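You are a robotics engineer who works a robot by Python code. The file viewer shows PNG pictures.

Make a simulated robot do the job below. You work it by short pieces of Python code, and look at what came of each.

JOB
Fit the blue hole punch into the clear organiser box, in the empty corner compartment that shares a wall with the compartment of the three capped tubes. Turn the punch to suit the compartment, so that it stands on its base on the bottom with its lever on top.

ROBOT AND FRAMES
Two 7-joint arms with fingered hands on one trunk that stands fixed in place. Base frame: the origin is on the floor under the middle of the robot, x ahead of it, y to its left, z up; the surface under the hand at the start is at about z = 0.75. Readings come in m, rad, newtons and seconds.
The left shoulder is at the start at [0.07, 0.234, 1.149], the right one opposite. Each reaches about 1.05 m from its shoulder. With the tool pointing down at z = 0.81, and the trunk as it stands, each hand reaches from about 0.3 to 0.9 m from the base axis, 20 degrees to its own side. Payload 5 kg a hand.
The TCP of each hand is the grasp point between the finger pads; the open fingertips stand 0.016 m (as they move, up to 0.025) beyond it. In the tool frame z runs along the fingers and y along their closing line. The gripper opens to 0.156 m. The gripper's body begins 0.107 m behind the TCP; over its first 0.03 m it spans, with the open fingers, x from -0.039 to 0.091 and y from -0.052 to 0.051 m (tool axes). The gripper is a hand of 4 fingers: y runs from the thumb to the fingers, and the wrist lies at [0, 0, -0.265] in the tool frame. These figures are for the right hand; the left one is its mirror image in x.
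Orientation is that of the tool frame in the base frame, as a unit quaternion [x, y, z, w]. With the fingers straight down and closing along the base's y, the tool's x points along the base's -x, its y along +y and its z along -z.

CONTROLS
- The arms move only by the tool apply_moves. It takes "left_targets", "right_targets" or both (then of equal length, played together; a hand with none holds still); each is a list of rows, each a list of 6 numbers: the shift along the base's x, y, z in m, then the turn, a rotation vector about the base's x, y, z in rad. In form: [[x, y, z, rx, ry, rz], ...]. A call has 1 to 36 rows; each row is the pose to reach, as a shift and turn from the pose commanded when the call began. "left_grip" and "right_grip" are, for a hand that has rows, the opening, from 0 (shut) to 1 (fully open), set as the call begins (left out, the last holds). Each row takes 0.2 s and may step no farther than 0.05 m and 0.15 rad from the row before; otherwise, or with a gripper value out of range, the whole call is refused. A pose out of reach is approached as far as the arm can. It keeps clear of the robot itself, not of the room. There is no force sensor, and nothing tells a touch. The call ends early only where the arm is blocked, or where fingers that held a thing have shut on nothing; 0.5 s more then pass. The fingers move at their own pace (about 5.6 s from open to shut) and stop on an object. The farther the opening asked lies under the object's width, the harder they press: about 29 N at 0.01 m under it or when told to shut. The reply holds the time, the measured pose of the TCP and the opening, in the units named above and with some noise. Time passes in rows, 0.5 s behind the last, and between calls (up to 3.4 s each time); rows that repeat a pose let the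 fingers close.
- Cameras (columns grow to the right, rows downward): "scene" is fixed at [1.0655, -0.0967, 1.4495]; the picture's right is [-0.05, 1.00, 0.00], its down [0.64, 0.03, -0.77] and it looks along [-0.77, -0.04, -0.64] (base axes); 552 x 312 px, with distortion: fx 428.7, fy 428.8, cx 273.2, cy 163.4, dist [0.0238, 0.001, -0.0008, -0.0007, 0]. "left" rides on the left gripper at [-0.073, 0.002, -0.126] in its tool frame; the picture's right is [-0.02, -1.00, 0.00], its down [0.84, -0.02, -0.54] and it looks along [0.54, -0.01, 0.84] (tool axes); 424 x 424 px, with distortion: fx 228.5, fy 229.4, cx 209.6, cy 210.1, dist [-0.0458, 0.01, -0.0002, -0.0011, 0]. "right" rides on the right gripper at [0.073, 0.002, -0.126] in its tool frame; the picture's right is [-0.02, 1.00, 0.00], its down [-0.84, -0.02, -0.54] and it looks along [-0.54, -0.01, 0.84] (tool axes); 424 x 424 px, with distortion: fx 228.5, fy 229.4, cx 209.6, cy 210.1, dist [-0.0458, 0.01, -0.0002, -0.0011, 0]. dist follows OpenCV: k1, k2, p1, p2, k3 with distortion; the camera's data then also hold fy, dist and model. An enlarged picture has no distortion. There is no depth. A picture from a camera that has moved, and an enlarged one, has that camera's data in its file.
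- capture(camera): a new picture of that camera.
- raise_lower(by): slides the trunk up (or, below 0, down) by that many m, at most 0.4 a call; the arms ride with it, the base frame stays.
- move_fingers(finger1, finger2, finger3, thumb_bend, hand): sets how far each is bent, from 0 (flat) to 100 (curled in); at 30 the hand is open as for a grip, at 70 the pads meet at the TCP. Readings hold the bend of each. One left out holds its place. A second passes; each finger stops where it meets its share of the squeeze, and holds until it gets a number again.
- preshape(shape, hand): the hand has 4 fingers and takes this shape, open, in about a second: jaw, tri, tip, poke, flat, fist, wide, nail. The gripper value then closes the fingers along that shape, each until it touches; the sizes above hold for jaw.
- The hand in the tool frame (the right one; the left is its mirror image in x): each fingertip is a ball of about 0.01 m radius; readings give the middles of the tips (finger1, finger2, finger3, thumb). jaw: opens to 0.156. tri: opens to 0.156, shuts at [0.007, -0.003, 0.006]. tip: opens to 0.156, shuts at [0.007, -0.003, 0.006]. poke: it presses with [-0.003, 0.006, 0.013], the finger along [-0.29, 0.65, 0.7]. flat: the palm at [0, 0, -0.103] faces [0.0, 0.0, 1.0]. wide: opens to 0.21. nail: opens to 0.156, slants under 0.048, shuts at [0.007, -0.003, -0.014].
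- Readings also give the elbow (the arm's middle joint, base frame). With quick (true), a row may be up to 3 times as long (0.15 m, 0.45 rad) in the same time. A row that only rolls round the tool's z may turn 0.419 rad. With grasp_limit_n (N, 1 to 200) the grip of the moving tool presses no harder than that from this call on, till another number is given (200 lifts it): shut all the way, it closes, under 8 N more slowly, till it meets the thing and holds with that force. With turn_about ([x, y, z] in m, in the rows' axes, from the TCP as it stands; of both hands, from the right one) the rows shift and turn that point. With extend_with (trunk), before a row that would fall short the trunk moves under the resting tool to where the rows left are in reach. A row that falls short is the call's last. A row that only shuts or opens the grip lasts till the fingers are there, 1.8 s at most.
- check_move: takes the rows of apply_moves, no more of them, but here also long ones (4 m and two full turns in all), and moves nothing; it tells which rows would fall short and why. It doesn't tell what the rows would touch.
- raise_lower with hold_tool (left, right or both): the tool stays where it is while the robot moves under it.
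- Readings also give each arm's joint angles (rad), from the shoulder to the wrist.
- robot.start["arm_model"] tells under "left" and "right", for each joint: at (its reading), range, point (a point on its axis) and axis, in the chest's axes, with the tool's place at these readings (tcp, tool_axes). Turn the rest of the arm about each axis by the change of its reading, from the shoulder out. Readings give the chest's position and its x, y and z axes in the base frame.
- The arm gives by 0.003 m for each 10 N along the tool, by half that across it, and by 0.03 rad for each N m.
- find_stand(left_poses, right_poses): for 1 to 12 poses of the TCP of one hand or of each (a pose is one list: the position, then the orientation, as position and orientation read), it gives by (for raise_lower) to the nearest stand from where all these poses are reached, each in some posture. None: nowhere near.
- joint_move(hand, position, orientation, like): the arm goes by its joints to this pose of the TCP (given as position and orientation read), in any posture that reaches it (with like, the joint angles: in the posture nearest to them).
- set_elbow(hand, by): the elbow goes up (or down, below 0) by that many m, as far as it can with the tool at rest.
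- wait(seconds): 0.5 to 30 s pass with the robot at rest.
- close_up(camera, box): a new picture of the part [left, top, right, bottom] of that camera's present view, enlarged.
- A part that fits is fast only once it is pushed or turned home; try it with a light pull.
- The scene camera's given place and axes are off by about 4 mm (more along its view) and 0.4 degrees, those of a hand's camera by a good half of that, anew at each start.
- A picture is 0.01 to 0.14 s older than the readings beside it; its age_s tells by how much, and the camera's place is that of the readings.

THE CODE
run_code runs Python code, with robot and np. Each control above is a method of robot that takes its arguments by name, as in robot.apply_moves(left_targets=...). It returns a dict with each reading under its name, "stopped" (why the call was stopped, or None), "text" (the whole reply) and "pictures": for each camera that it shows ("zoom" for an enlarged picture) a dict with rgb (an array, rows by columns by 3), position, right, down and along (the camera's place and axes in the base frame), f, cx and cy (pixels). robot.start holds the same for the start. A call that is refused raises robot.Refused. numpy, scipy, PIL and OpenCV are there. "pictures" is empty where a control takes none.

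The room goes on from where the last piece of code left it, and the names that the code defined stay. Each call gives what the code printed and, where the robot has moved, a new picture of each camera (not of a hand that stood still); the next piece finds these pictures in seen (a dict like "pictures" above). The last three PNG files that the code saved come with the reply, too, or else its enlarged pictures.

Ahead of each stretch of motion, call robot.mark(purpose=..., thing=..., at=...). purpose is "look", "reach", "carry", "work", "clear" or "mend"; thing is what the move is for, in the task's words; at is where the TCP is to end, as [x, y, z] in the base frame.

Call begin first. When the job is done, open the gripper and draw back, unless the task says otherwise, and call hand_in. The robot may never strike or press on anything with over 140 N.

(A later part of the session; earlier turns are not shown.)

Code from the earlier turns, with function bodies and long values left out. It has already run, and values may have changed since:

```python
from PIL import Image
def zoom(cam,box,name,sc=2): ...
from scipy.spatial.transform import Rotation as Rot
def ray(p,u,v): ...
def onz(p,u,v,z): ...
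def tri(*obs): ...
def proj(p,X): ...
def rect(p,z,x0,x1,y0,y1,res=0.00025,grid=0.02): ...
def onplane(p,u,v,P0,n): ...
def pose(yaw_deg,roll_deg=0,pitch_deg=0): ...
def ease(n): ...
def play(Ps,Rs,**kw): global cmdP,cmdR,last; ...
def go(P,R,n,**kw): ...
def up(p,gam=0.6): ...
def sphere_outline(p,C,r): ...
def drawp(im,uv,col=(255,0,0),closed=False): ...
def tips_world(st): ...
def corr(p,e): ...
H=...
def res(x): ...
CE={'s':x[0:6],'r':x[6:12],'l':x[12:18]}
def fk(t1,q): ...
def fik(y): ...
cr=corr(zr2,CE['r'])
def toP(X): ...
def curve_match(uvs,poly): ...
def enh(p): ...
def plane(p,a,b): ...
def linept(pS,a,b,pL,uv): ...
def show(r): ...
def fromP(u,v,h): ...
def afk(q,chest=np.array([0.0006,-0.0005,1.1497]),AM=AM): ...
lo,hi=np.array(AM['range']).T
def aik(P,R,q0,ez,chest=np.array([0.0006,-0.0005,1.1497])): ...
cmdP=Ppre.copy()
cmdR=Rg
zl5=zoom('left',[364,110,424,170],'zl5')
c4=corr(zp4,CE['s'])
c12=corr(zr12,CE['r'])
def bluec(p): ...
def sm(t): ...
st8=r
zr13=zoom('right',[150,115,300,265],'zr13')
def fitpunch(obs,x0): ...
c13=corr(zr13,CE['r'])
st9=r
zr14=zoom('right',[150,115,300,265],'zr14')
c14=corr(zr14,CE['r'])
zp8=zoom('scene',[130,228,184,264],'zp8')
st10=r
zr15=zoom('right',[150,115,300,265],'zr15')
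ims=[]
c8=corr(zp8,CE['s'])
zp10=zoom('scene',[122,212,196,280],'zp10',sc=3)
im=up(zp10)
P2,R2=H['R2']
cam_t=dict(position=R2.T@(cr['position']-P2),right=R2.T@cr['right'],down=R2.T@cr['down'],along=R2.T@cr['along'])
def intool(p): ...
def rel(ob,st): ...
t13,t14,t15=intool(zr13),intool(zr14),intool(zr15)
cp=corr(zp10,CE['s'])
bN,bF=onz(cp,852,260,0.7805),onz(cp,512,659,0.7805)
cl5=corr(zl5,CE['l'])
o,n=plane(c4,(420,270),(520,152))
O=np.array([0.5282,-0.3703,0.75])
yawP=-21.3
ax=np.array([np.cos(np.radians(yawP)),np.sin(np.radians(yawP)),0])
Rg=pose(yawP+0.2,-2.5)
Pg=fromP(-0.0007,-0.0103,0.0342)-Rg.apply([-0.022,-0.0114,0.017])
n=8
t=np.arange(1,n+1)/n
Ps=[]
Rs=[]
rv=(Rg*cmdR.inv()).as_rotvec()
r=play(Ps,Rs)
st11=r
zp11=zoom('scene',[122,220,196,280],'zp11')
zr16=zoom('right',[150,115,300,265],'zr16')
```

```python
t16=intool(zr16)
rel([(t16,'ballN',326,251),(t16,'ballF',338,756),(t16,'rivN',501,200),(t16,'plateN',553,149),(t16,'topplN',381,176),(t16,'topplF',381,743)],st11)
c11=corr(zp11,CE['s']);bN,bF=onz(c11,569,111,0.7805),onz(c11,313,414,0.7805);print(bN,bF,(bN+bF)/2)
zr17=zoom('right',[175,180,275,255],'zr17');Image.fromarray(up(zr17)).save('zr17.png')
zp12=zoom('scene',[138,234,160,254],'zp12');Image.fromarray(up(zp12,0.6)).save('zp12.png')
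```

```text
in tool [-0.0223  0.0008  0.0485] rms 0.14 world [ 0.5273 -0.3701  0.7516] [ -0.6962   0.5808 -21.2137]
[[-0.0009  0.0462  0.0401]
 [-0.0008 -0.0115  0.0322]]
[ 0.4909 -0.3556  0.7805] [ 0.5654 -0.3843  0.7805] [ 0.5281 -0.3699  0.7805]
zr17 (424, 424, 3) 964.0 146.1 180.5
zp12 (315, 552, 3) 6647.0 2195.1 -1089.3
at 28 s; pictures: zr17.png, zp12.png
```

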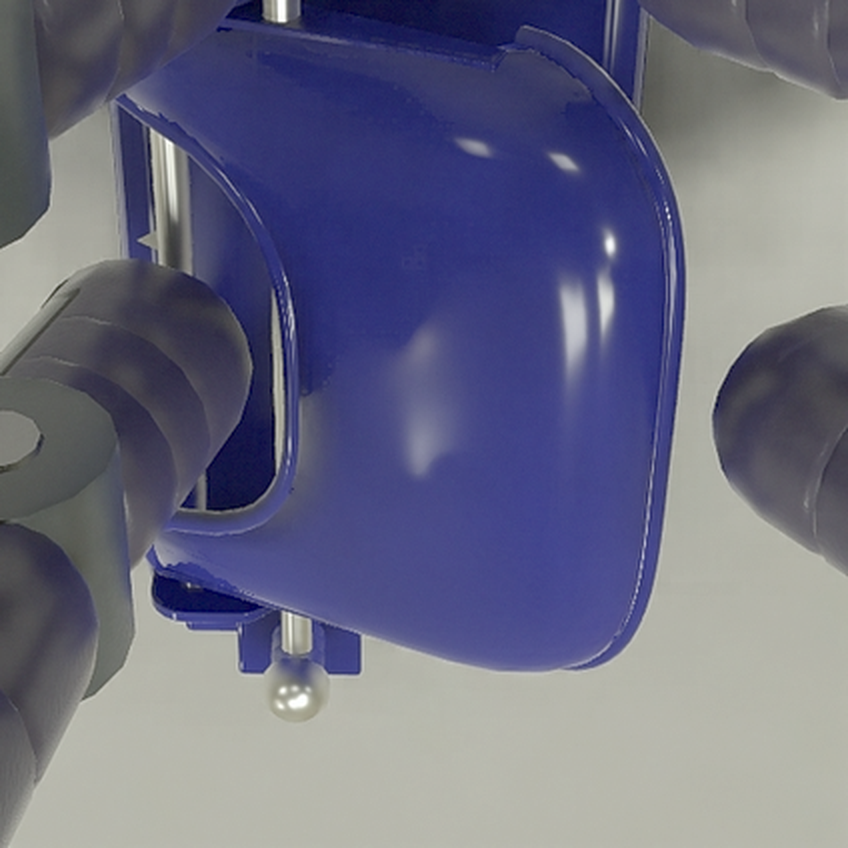

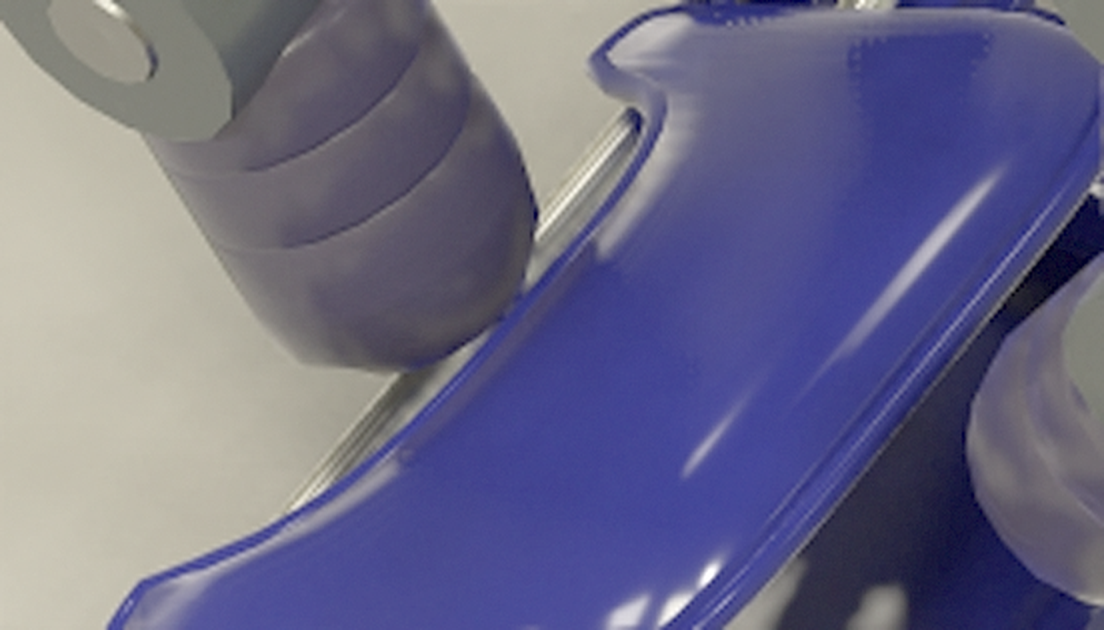

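```python
r=robot.move_fingers(finger2=68,hand='right');show(r);st12=r
zp13=zoom('scene',[118,220,192,280],'zp13');Image.fromarray(up(zp13,0.7)).save('zp13.png')
zr18=zoom('right',[140,115,290,265],'zr18');Image.fromarray(up(zr18)).save('zr18.png')
print(robot.check_move(right_targets=[[0,0,0,0,0,0]])['text'])
```

```text
stopped None
time 28.8
right_position [0.5072, -0.3606, 0.8006]
right_grip_width 0.0293
right_shape fingers
right_bend [57.0, 58.0, 63.0, 70.0]
right_fingertips [[0.0219, 0.0347, 0.0062], [-0.0215, 0.0335, 0.0089], [-0.0222, -0.0138, 0.0175], [0.022, -0.0092, 0.0071]]
zp13 (315, 552, 3) 2249.3 893.9 -295.9
zr18 (424, 424, 3) 637.9 196.1 268.9
every row is in reach
right fingertips at the last pose, as now bent (base frame): [[0.5, -0.32, 0.793], [0.54, -0.338, 0.79], [0.523, -0.382, 0.784], [0.484, -0.361, 0.794]]
at 29 s; pictures: scene, zp13.png, zr18.png
```

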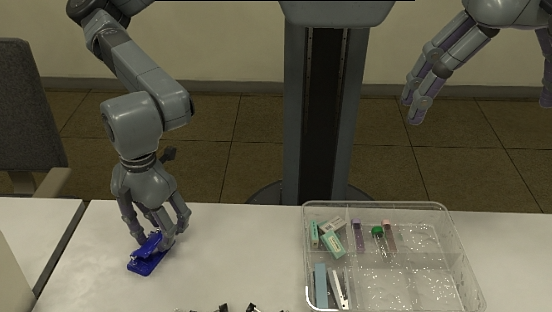

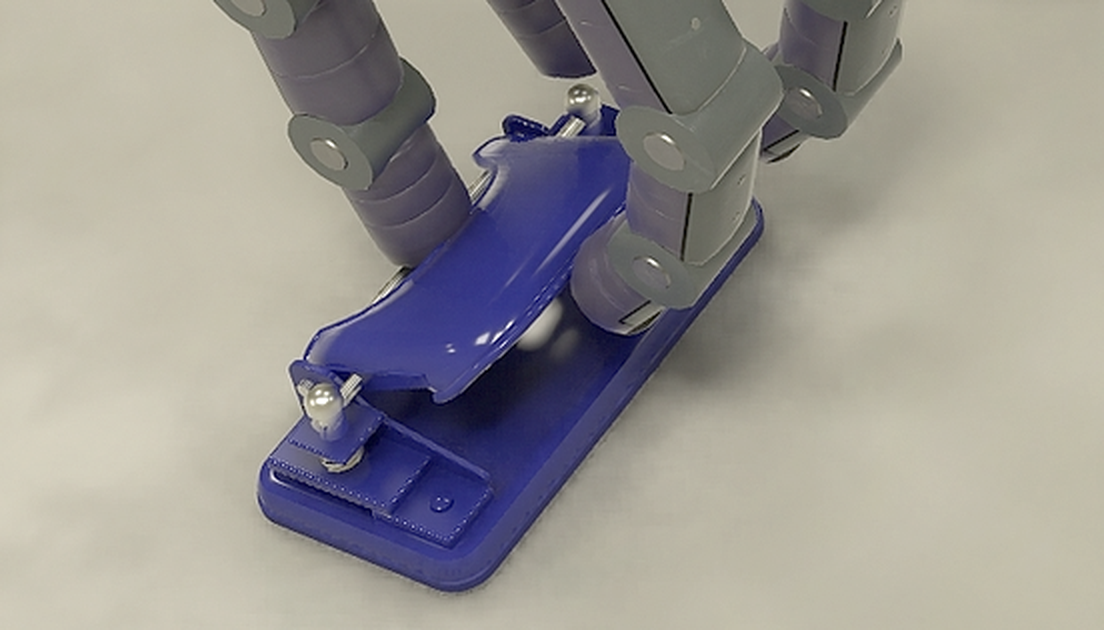

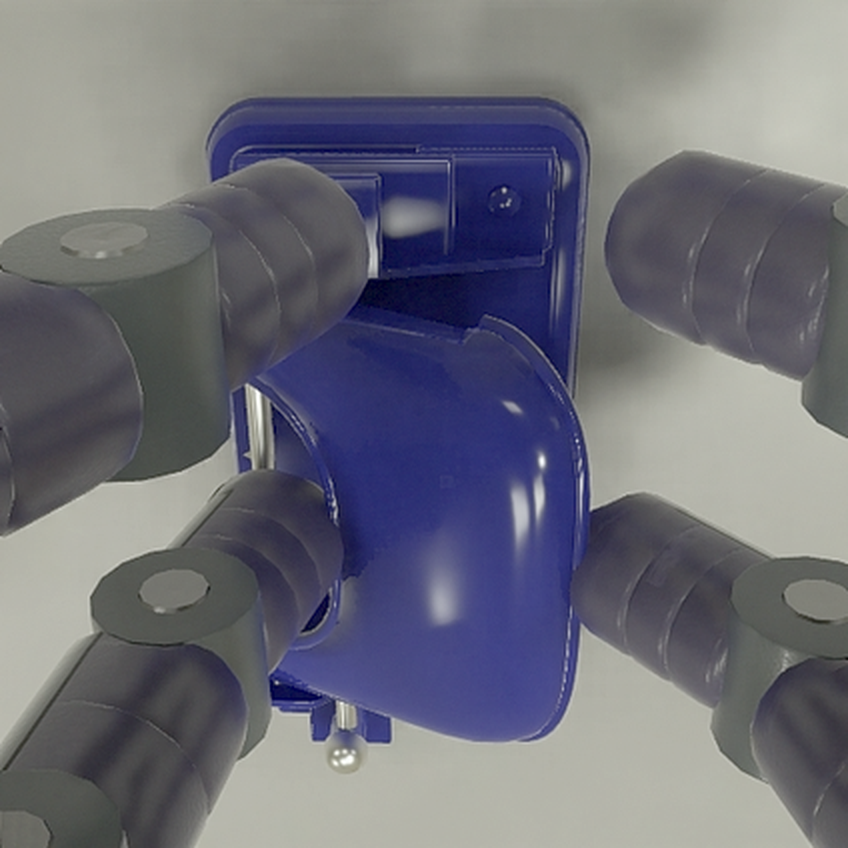

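```python
robot.mark(purpose='carry',thing='blue hole punch',at=[0.46,0.175,0.805])
zs=[0.0002,0.0006,0.0015,0.003,0.006,0.011,0.017,0.022]
r=play([cmdP+[0,0,z] for z in zs],[cmdR]*len(zs));st13=r
zp14=zoom('scene',[112,208,192,280],'zp14');Image.fromarray(up(zp14,0.7)).save('zp14.png')
zr19=zoom('right',[140,115,290,265],'zr19');Image.fromarray(up(zr19)).save('zr19.png')
```

```text
stopped None
time 30.8
right_position [0.5081, -0.3605, 0.8227]
right_orientation [0.183, 0.983, -0.022, -0.004]
right_grip_width 0.0293
right_bend [57.0, 61.0, 65.0, 71.0]
right_fingertips [[0.0219, 0.0347, 0.0062], [-0.0212, 0.0263, 0.0074], [-0.0221, -0.0091, 0.0165], [0.022, -0.0092, 0.0071]]
right_joint angles [0.12, 1.084, -0.435, 2.108, 0.986, -1.623, -0.532]
right_elbow [0.12, -0.5362, 1.0974]
left_position [0.5979, 0.1472, 1.1624]
chest position [0.0008, 0.0002, 1.2683]
pos err [ 0.0005 -0.0001  0.    ] rot err [-0.0011  0.0002  0.0002]
zp14 (315, 552, 3) 1876.2 804.4 -194.7
zr19 (424, 424, 3) 637.9 196.1 268.9
at 31 s; pictures: scene, right, zp14.png, zr19.png
```

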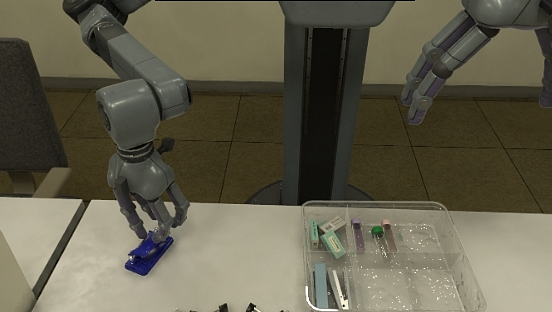

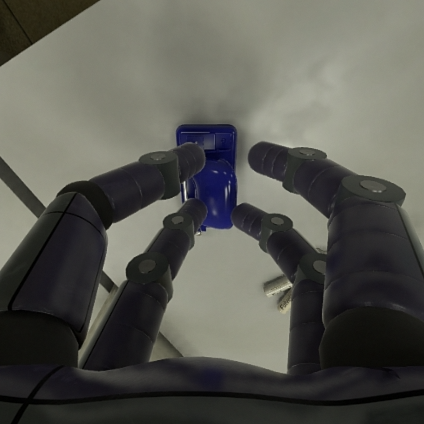

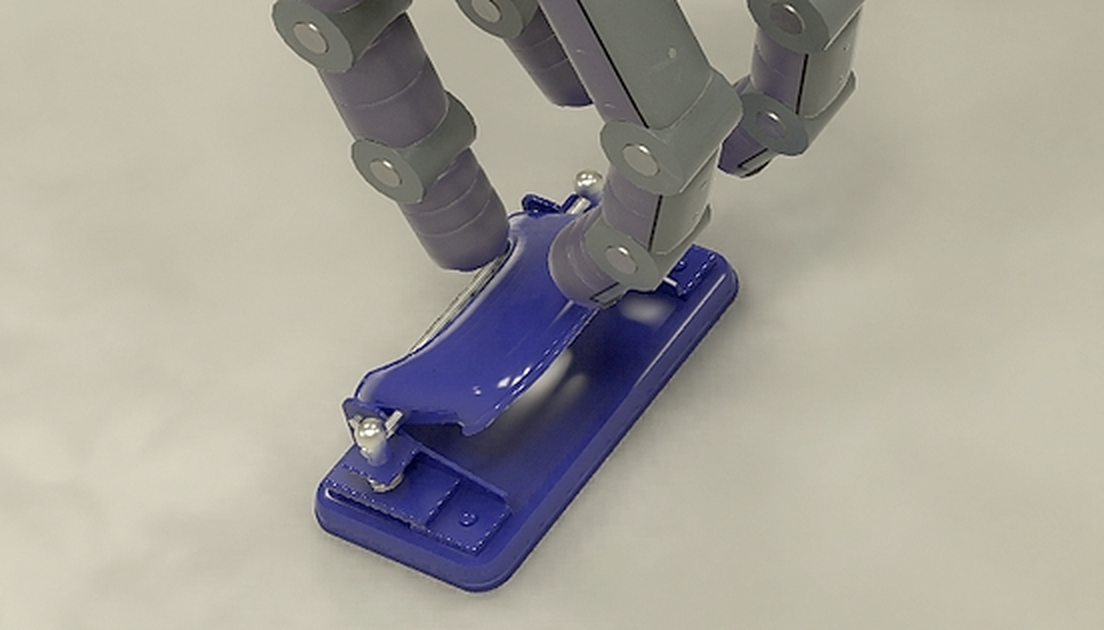

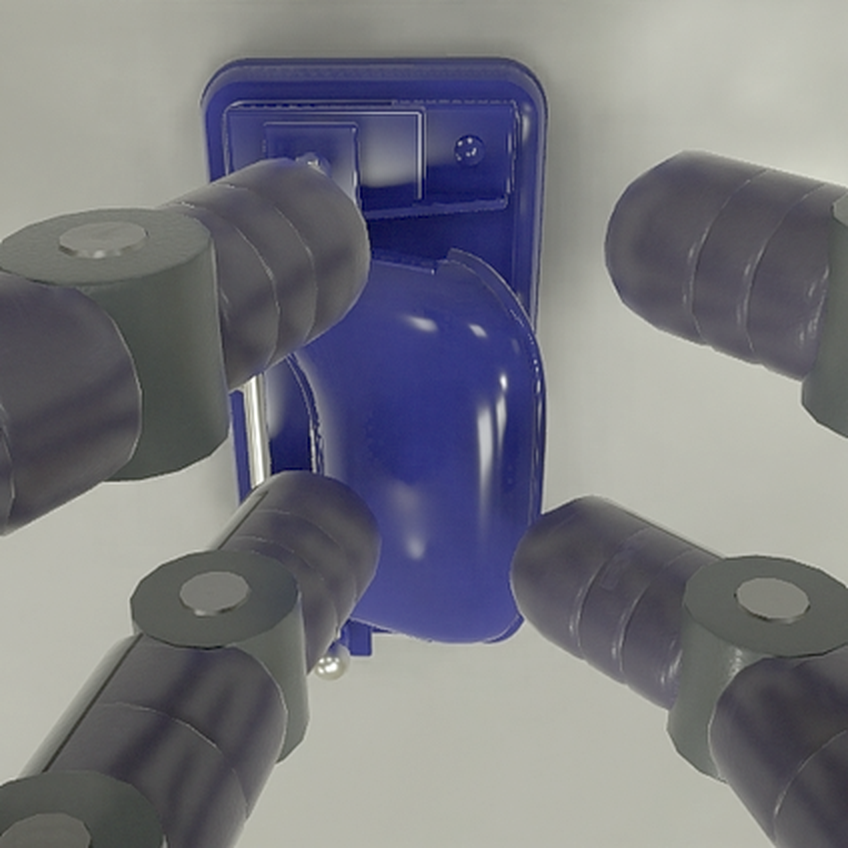

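```python
t18,t19=intool(zr18),intool(zr19)
rel([(t18,'ballF',345,752),(t18,'rivN',504,200),(t18,'plateN',557,148),(t18,'topplN',381,175),(t18,'topplF',391,742)],st12)
rel([(t19,'ballF',329,662),(t19,'rivN',469,149),(t19,'plateN',516,101),(t19,'topplN',358,124),(t19,'topplF',371,655)],st13)
ca,cb_=corr(zp13,CE['s']),corr(zp14,CE['s'])
print(fitpunch([(ca,'ballN',582,100),(ca,'ballF',322,400),(ca,'rivF',441,503),(ca,'plateF',454,548),(ca,'topplF',346,463)]+[(corr(zr18,CE['r']),)+o for o in [('ballF',345,752),('rivN',504,200),('plateN',557,148),('topplN',381,175),('topplF',391,742)]],np.r_[O,0,0,-0.36]))
print(fitpunch([(cb_,'ballN',588,183),(cb_,'ballF',369,432),(cb_,'rivF',467,520),(cb_,'plateF',477,557),(cb_,'topplF',388,484)]+[(corr(zr19,CE['r']),)+o for o in [('ballF',329,662),('rivN',469,149),('plateN',516,101),('topplN',358,124),('topplF',371,655)]],np.r_[O,0,0,-0.36]))
zl8=zoom('left',[384,115,424,160],'zl8');Image.fromarray(up(zl8,0.7)).save('zl8.png')
zp15=zoom('scene',[120,226,180,280],'zp15',sc=3);Image.fromarray(up(zp15,0.55)).save('zp15.png')
print(st13['text'])
```

```text
in tool [-0.0223 -0.0061  0.0494] rms 0.13 world [ 0.525  -0.3764  0.7516] [ -0.0088   0.2891 -21.6047]
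[[-0.0013  0.0414  0.0387]
 [-0.0002 -0.0063  0.0322]]
in tool [-0.0214 -0.01    0.0705] rms 0.15 world [ 0.5233 -0.3804  0.7527] [ -1.4406   0.9362 -21.8074]
[[-0.0017  0.0375  0.0624]
 [-0.0002  0.0019  0.054 ]]
(array([ 0.5254, -0.3763,  0.7501]), array([ -0.246 ,  -0.0094, -21.3841]), np.float64(0.3418653877025746))
(array([ 0.5236, -0.381 ,  0.7499]), array([ -1.7048,   0.0802, -21.7227]), np.float64(0.3606049938556196))
zl8 (424, 424, 3) 2041.3 -1590.7 882.1
zp15 (315, 552, 3) 2501.6 992.1 -364.4
time: 30.8
left_position: [0.5979, 0.1472, 1.1624]
left_orientation: [0.0, 1.0, 0.0, 0.0]
left_grip_width: 0.1561
left_shape: jaw
left_bend: [30.0, 30.0, 30.0, 30.0]
left_fingertips: [[-0.022, 0.088, 0.0058], [0.0223, 0.088, 0.0059], [0.0219, -0.0876, 0.0063], [-0.0224, -0.0882, 0.0068]]
left_joint angles: [1.449, 0.719, -1.047, 1.555, -1.679, 2.011, -0.784]
left_elbow: [0.352, 0.4445, 1.2535]
right_position: [0.5081, -0.3605, 0.8227]
right_orientation: [0.183, 0.983, -0.022, -0.004]
right_grip_width: 0.0293
right_shape: fingers
right_bend: [57.0, 61.0, 65.0, 71.0]
right_fingertips: [[0.0219, 0.0347, 0.0062], [-0.0212, 0.0263, 0.0074], [-0.0221, -0.0091, 0.0165], [0.022, -0.0092, 0.0071]]
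right_joint angles: [0.12, 1.084, -0.435, 2.108, 0.986, -1.623, -0.532]
right_elbow: [0.12, -0.5362, 1.0974]
right joints allow a turn about the tool's z of: [4.014, -2.443]
trunk travel left (down, up): [-0.655, 0.285]
chest position: [0.0008, 0.0002, 1.2683]
chest axes: [[1.0, 0.0, -0.0001], [0.0, 1.0, 0.0], [0.0001, 0.0, 1.0]]
at 31 s; pictures: zl8.png, zp15.png
```

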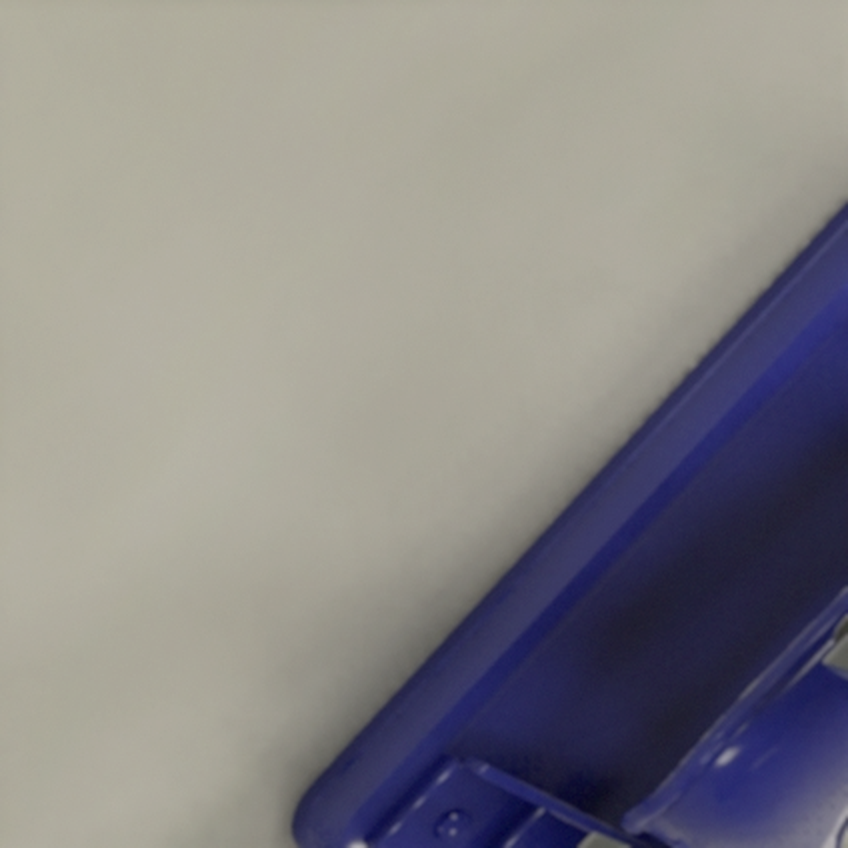

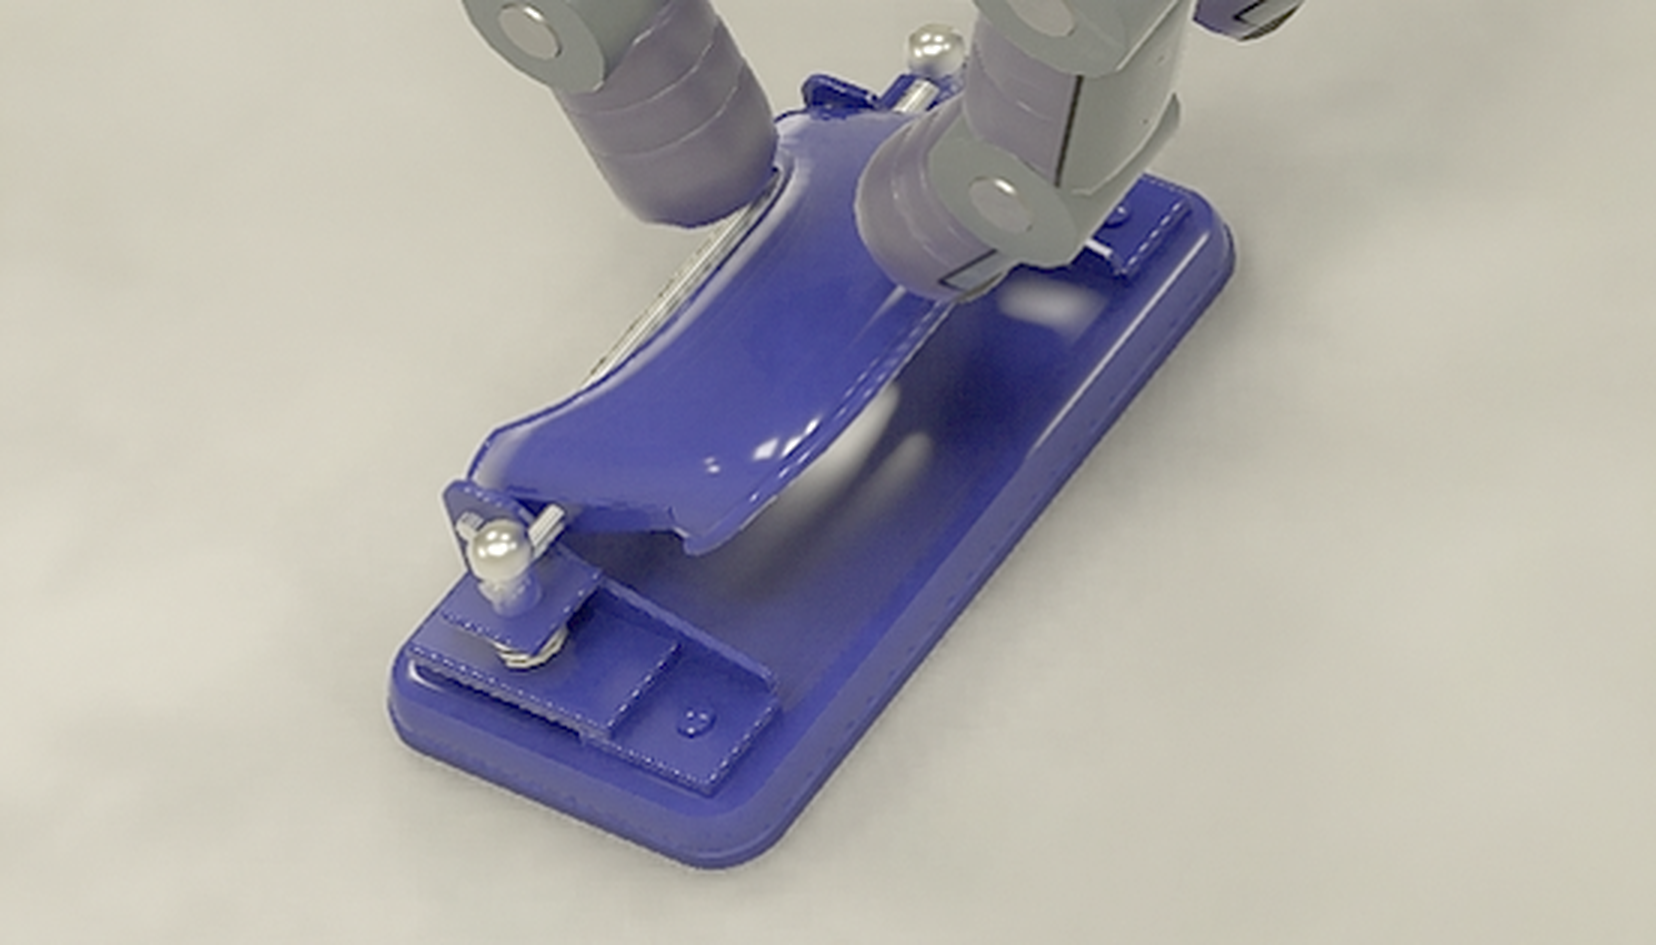

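```python
O=np.array([0.5236,-0.3803,0.75]);yawP=-21.7;ax=np.array([np.cos(np.radians(yawP)),np.sin(np.radians(yawP)),0]);vx=np.array([-ax[1],ax[0],0])
Rg=pose(yawP+0.2,13);tip3=np.array([-0.022,-0.011,0.017])
Pg=fromP(-0.0005,-0.006,0.0235)-Rg.apply(tip3);print(Pg)
robot.mark(purpose='mend',thing='blue hole punch',at=[float(v) for v in Pg])
r=robot.move_fingers(finger2=43,hand='right');show(r)
r=robot.move_fingers(thumb_bend=95,hand='right');show(r);st14=r
zr20=zoom('right',[60,100,330,370],'zr20');Image.fromarray(up(zr20)).save('zr20.png')
print(robot.check_move(right_targets=[[float(v) for v in list(Pg-cmdP)+list((Rg*cmdR.inv()).as_rotvec())]])['text'])
ch=np.array(r['chest position'])
for nm,P,R in [('grasp',Pg,Rg),('mid',[0.50,-0.2,0.86],pose(-15,13)),('above',[0.46,0.17,0.86],pose(2,13)),('in',[0.46,0.17,0.795],pose(2,13))]:
    q=np.array(r['right_joint angles'])
    for de in (-0.2,-0.15,-0.1):
        q,c,el=aik(np.array(P),R,q,ch[2]+de,ch);print(nm,de,q.round(2),c<1e-9,np.minimum(q-lo,hi-q).min().round(2))
```

```text
[ 0.503  -0.3712  0.7925]
stopped None
time 32.1
right_position [0.5081, -0.3605, 0.8227]
right_grip_width 0.0294
right_shape fingers
right_bend [57.0, 46.0, 65.0, 70.0]
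right_fingertips [[0.0219, 0.0347, 0.0062], [-0.0223, 0.0563, 0.0078], [-0.0221, -0.0091, 0.0165], [0.0214, -0.0102, 0.0066]]
stopped None
time 33.4
right_position [0.5081, -0.3605, 0.8227]
right_grip_width 0.0184
right_shape fingers
right_bend [57.0, 43.0, 65.0, 98.0]
right_fingertips [[0.0219, 0.0347, 0.0062], [-0.0223, 0.0628, 0.0062], [-0.0221, -0.0091, 0.0165], [0.0222, 0.0282, -0.0257]]
zr20 (424, 424, 3) 346.9 234.7 172.1
every row is in reach
right fingertips at the last pose, as now bent (base frame): [[0.495, -0.33, 0.795], [0.546, -0.322, 0.8], [0.522, -0.384, 0.774], [0.49, -0.343, 0.824]]
grasp -0.2 [-0.22  0.98 -0.06  2.07  1.08 -1.44 -0.76] True 0.44
grasp -0.15 [-0.21  1.15 -0.14  2.08  1.18 -1.3  -0.7 ] True 0.43
grasp -0.1 [-0.13  1.32 -0.29  2.09  1.27 -1.16 -0.65] True 0.43
mid -0.2 [ 0.2   0.98 -0.52  2.27  1.05 -1.54 -0.44] True 0.24
mid -0.15 [ 0.37  1.13 -0.72  2.28  1.15 -1.41 -0.38] True 0.23
mid -0.1 [ 0.68  1.24 -1.05  2.29  1.23 -1.28 -0.33] True 0.23
above -0.2 [ 0.94  0.3  -1.41  1.93  1.   -1.51 -0.07] True 0.5
above -0.15 [ 1.12  0.33 -1.56  1.94  1.12 -1.38 -0.  ] True 0.57
above -0.1 [ 1.29  0.33 -1.7   1.95  1.23 -1.25  0.05] True 0.56
in -0.2 [ 0.95  0.31 -1.54  1.85  0.97 -1.36 -0.07] True 0.65
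in -0.15 [ 1.13  0.31 -1.7   1.86  1.09 -1.22  0.  ] True 0.65
in -0.1 [ 1.3   0.29 -1.85  1.87  1.2  -1.09  0.06] True 0.64
at 33 s; pictures: scene, right, zr20.png
```

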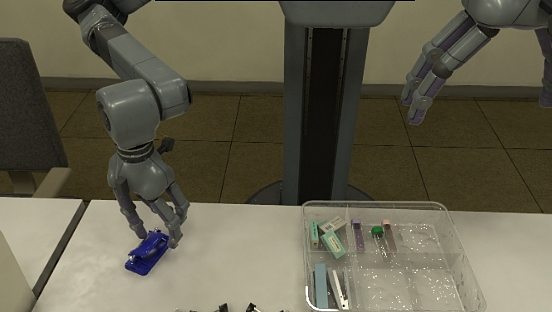

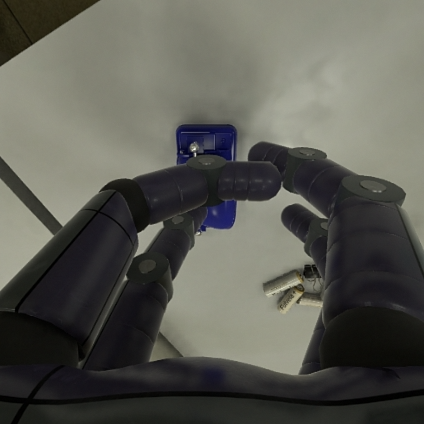

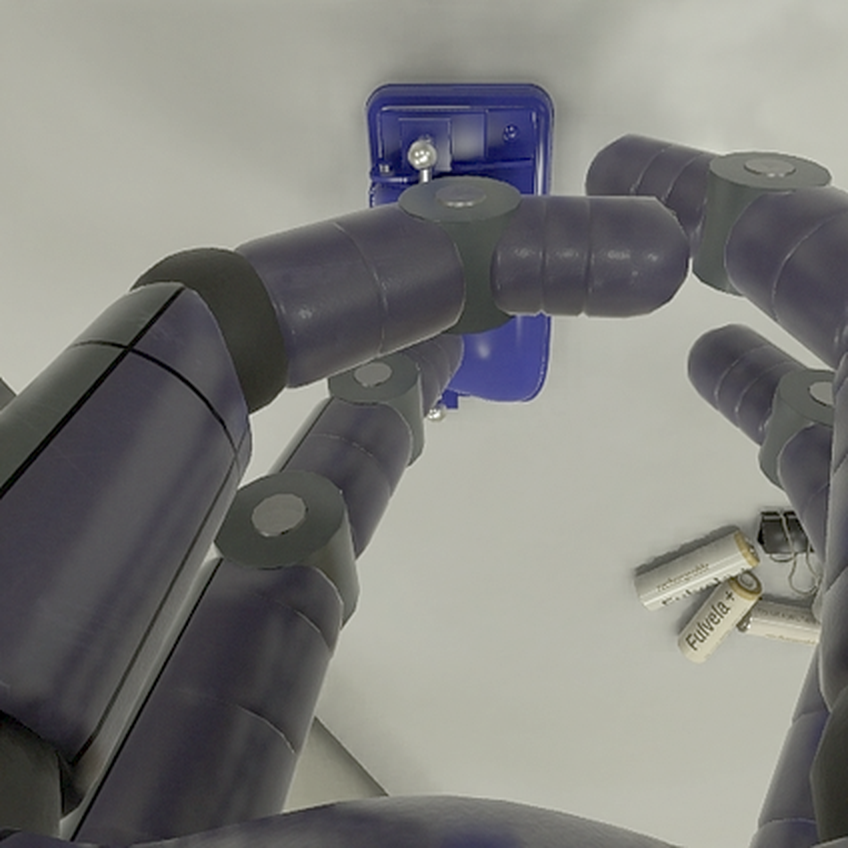

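```python
tip3=np.array([-0.022,-0.0091,0.0165])
p0=toP(cmdP+cmdR.apply(tip3));print(p0)
way=[(0.000,0.0565,0.08),(-0.007,0.056,0.28),(-0.015,0.052,0.55),(-0.021,0.045,0.8),(-0.024,0.037,0.95),(-0.024,0.030,1),(-0.023,0.025,1),(-0.020,0.0235,1),(-0.015,0.0235,1),(-0.010,0.0235,1),(-0.007,0.0235,1),(-0.006,0.0235,1)]
rv=(Rg*cmdR.inv()).as_rotvec();Ps=[];Rs=[]
for v,h,a in way:
    R=Rot.from_rotvec(rv*a)*cmdR;Rs.append(R);Ps.append(fromP(-0.0005,v,h)-R.apply(tip3))
r=play(Ps,Rs,grasp_limit_n=200);st15=r
print([toP(X) for X in tips_world(r)])
zp16=zoom('scene',[112,215,192,282],'zp16');Image.fromarray(up(zp16,0.6)).save('zp16.png')
zr21=zoom('right',[130,110,290,270],'zr21');Image.fromarray(up(zr21)).save('zr21.png')
```

```text
[-0.0001  0.003   0.0566]
stopped None
time 36.1
right_position [0.5023, -0.3742, 0.7922]
right_orientation [0.186, 0.976, 0.111, 0.021]
right_grip_width 0.0361
right_bend [57.0, 43.0, 65.0, 99.0]
right_fingertips [[0.0219, 0.0347, 0.0062], [-0.0223, 0.0628, 0.0062], [-0.0221, -0.0091, 0.0165], [0.0226, 0.0298, -0.0435]]
right_joint angles [-0.208, 1.183, -0.159, 2.08, 1.196, -1.271, -0.693]
right_elbow [0.0718, -0.5573, 1.1247]
left_position [0.598, 0.1472, 1.1625]
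chest position [0.0008, 0.0002, 1.2683]
pos err [-0.     -0.0014  0.0006] rot err [-0.0003  0.0004 -0.0014]
[array([-0.044,  0.033,  0.044]), array([0.0001, 0.0604, 0.0503]), array([ 0.0001, -0.0073,  0.0241]), array([-0.0447,  0.017 ,  0.0913])]
zp16 (315, 552, 3) 2015.5 843.6 -241.8
zr21 (424, 424, 3) 597.1 210.5 265.4
at 36 s; pictures: scene, right, zp16.png, zr21.png
```

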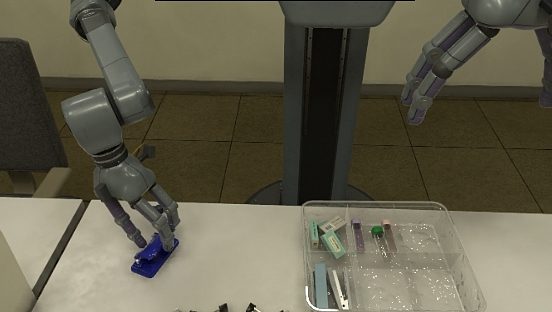

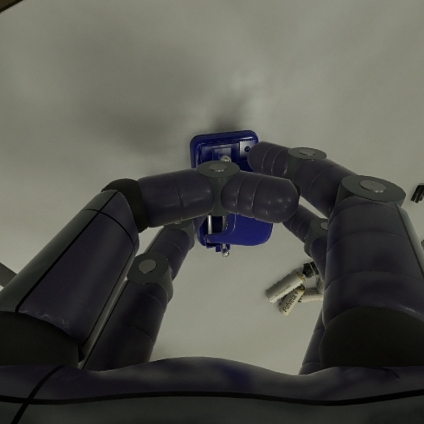

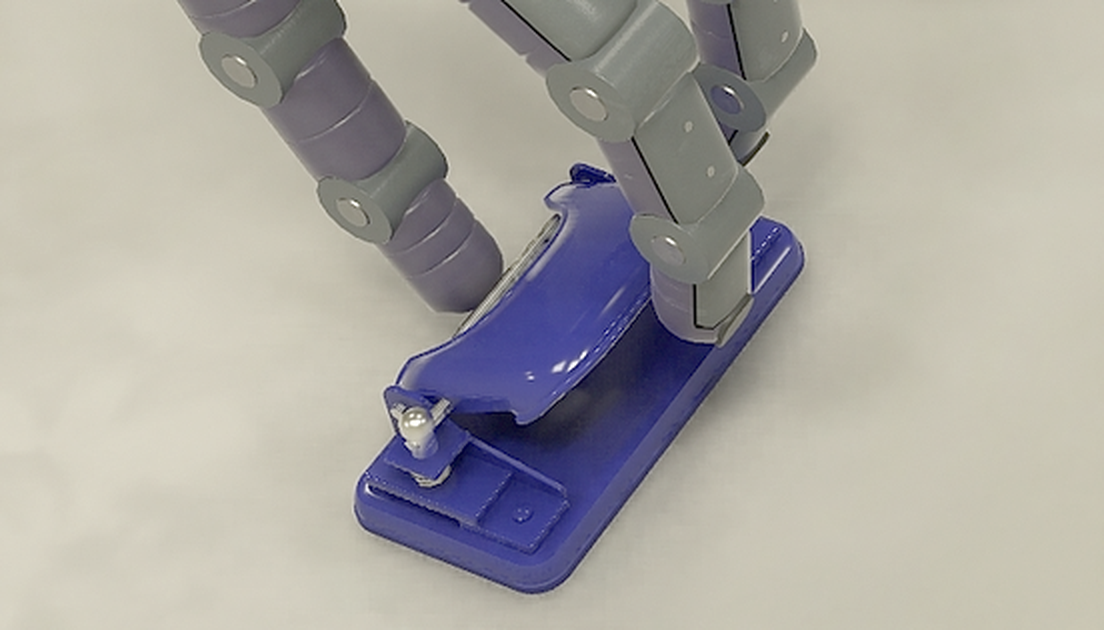

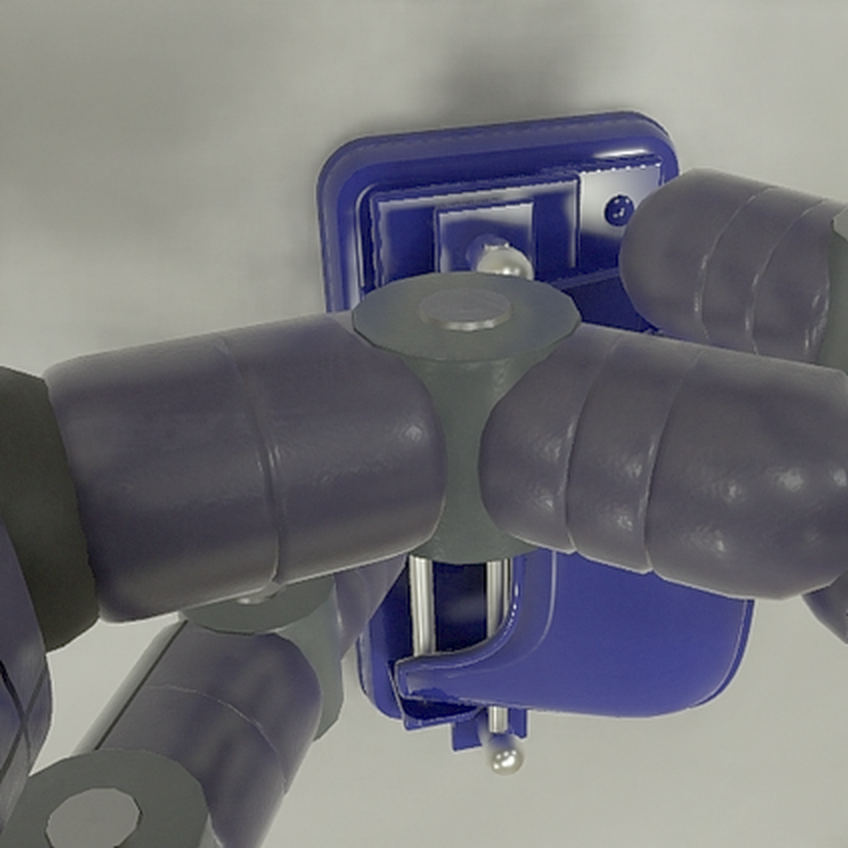

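```python
t21=intool(zr21)
o21=[('ballF',503,752),('rivN',619,210),('plateN',663,154),('topplN',535,200),('topplF',527,735),('ballN',504,270)]
Pt,Rt=rel([(t21,)+o for o in o21],st15)
ca=corr(zp16,CE['s'])
Pw,e,rm=fitpunch([(ca,'ballF',415,423),(ca,'rivF',522,515),(ca,'plateF',533,556),(ca,'topplF',436,480)]+[(corr(zr21,CE['r']),)+o for o in o21],np.r_[O,0,0,-0.36]);print(Pw,e,rm)
print(Rot.from_euler('z',e[2],degrees=True).inv().apply(tips_world(st15)-[Pw[0],Pw[1],0.75]))
```

```text
in tool [-0.0225  0.0051  0.0434] rms 0.17 world [ 0.5286 -0.3688  0.7511] [  0.1996   0.0766 -20.5978]
[[ 0.0006  0.048   0.049 ]
 [-0.0007 -0.0198  0.0231]]
[ 0.5292 -0.3676  0.7489] [  0.0755  -0.4414 -20.4868] 0.3602184576018356
[[-0.0441  0.0201  0.044 ]
 [ 0.0006  0.0466  0.0503]
 [-0.0009 -0.0211  0.0241]
 [-0.0451  0.0041  0.0913]]
at 36 s; pictures: none, as the robot has not moved
```

```python
tipcmd=cmdP+cmdR.apply(tip3)
O=np.array([0.529,-0.368,0.75]);yawP=-20.55;ax=np.array([np.cos(np.radians(yawP)),np.sin(np.radians(yawP)),0]);vx=np.array([-ax[1],ax[0],0])
Rg=pose(yawP+0.1,15);Pg=tipcmd+[0,0,-0.005]+vx*0.001+ax*0.0003-Rg.apply(tip3)
r=go(Pg,Rg,3);st16=r
print([toP(X) for X in tips_world(r)])
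r=robot.move_fingers(finger2=66,hand='right');show(r);st17=r
print([toP(X) for X in tips_world(r)])
zp17=zoom('scene',[112,215,192,282],'zp17');Image.fromarray(up(zp17,0.6)).save('zp17.png')
zr22=zoom('right',[130,110,290,270],'zr22');Image.fromarray(up(zr22)).save('zr22.png')
```

```text
stopped None
time 37.2
right_position [0.5026, -0.3723, 0.7876]
right_orientation [0.177, 0.976, 0.126, 0.025]
right_grip_width 0.0324
right_bend [57.0, 43.0, 65.0, 100.0]
right_fingertips [[0.0219, 0.0347, 0.0062], [-0.0223, 0.0628, 0.0062], [-0.0221, -0.0091, 0.0165], [0.0218, 0.0306, -0.0415]]
right_joint angles [-0.239, 1.18, -0.131, 2.07, 1.222, -1.237, -0.737]
right_elbow [0.0708, -0.5568, 1.1256]
left_position [0.5979, 0.1471, 1.1625]
chest position [0.0007, 0.0002, 1.2683]
pos err [0.0001 0.0006 0.0008] rot err [-0.0055 -0.0024 -0.0024]
[array([-0.0451,  0.0219,  0.0404]), array([-0.0009,  0.049 ,  0.0477]), array([-0.001 , -0.0179,  0.0194]), array([-0.0452,  0.0057,  0.0854])]
stopped None
time 38.2
right_position [0.5023, -0.3734, 0.7885]
right_grip_width 0.035
right_shape fingers
right_bend [57.0, 50.0, 63.0, 97.0]
right_fingertips [[0.0219, 0.0347, 0.0062], [-0.0211, 0.0486, 0.0079], [-0.0219, -0.0139, 0.0188], [0.0223, 0.0294, -0.0425]]
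[array([-0.045 ,  0.0207,  0.0413]), array([-0.002 ,  0.0346,  0.0435]), array([-0.0011, -0.0231,  0.0169]), array([-0.0457,  0.0031,  0.087 ])]
zp17 (315, 552, 3) 2015.5 843.6 -241.8
zr22 (424, 424, 3) 597.1 210.5 265.4
at 38 s; pictures: scene, right, zp17.png, zr22.png
```

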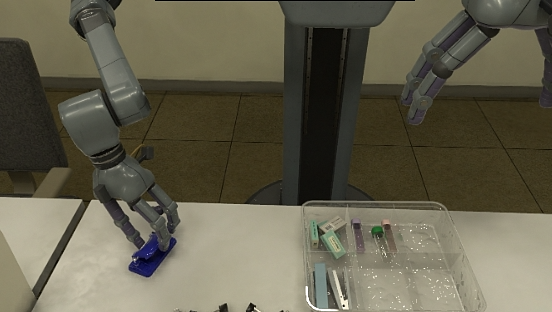

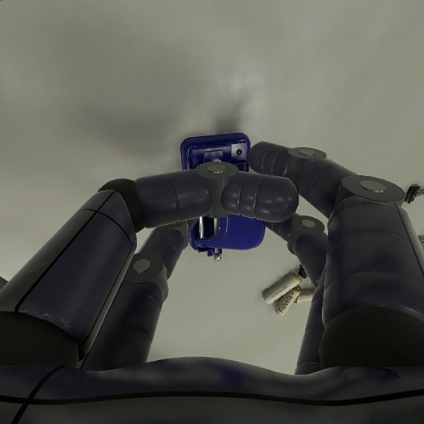

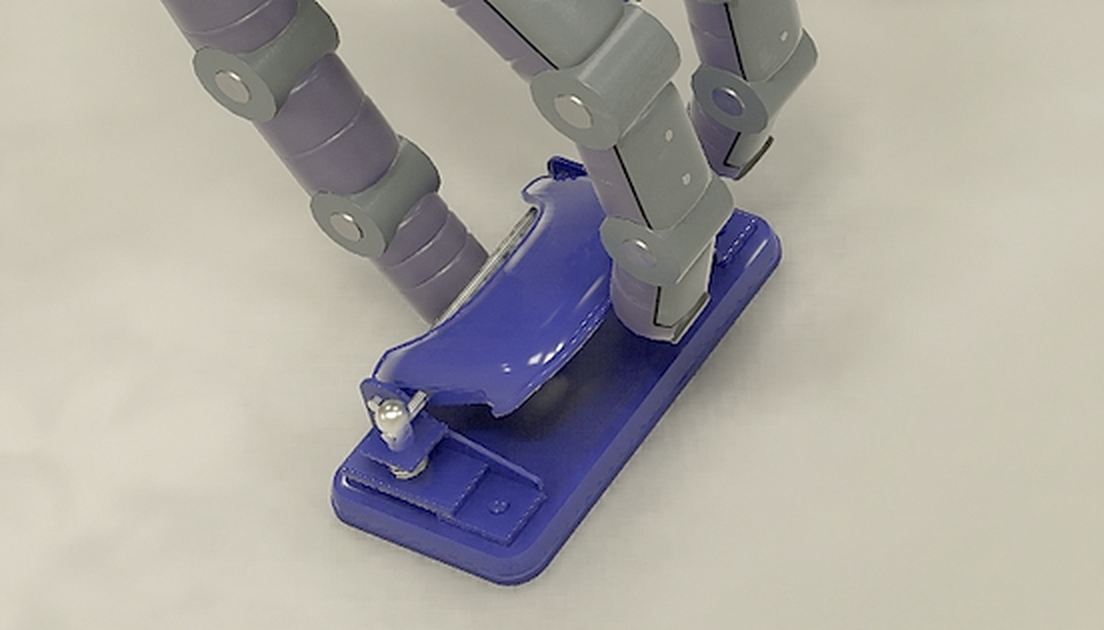

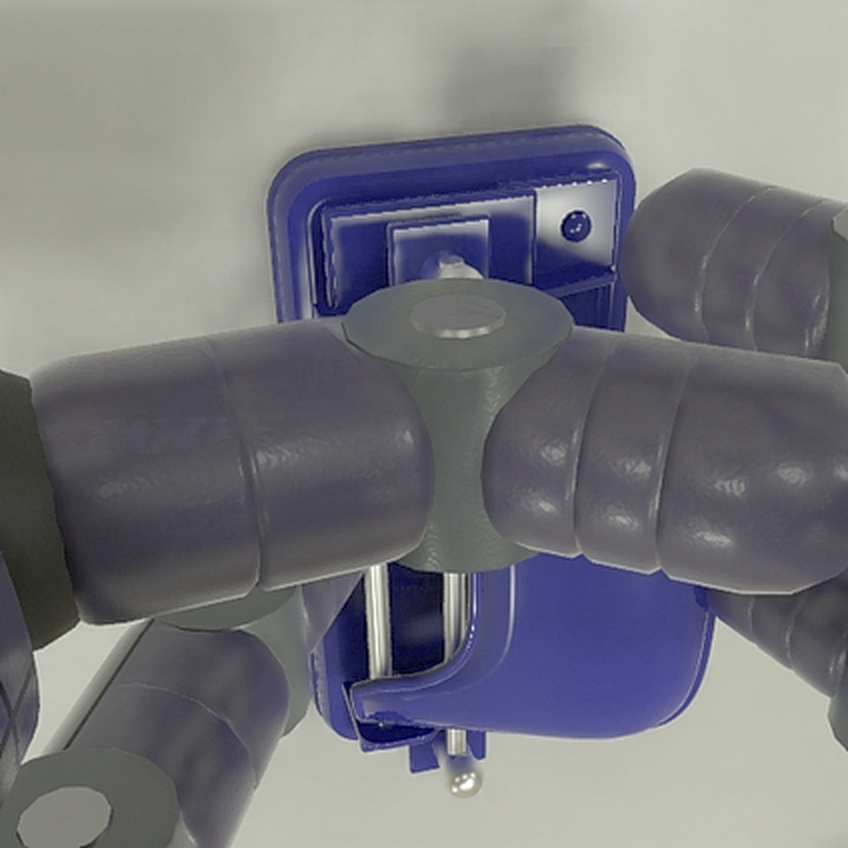

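```python
t22=intool(zr22)
o22=[('ballF',463,776),('rivN',575,225),('plateN',619,171),('topplN',490,216),('topplF',486,755)]
rel([(t22,)+o for o in o22],st17)
robot.mark(purpose='carry',thing='blue hole punch',at=[0.46,0.17,0.79])
r=go(cmdP+[0,0,0.008],cmdR,4);st18=r
zp18=zoom('scene',[112,215,192,282],'zp18');Image.fromarray(up(zp18,0.6)).save('zp18.png')
zr23=zoom('right',[130,110,290,270],'zr23');Image.fromarray(up(zr23)).save('zr23.png')
```

```text
in tool [-0.0226 -0.0023  0.038 ] rms 0.13 world [ 0.5263 -0.3744  0.7513] [ -0.5572   0.6603 -20.1313]
[[-0.0019  0.0411  0.0426]
 [-0.0011 -0.0163  0.0154]]
stopped None
time 39.4
right_position [0.5025, -0.3735, 0.7934]
right_orientation [0.177, 0.976, 0.127, 0.024]
right_grip_width 0.0344
right_bend [57.0, 50.0, 62.0, 97.0]
right_fingertips [[0.0219, 0.0347, 0.0062], [-0.0222, 0.0475, 0.0081], [-0.0221, -0.0154, 0.0187], [0.0216, 0.031, -0.0432]]
right_joint angles [-0.248, 1.19, -0.113, 2.08, 1.236, -1.244, -0.731]
right_elbow [0.0692, -0.5609, 1.1316]
left_position [0.598, 0.147, 1.1625]
chest position [0.0009, 0.0, 1.2683]
pos err [-0.     -0.0006 -0.0014] rot err [-0.0032 -0.0008 -0.0021]
zp18 (315, 552, 3) 2015.5 843.6 -241.8
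zr23 (424, 424, 3) 597.1 210.5 265.4
at 39 s; pictures: scene, right, zp18.png, zr23.png
```

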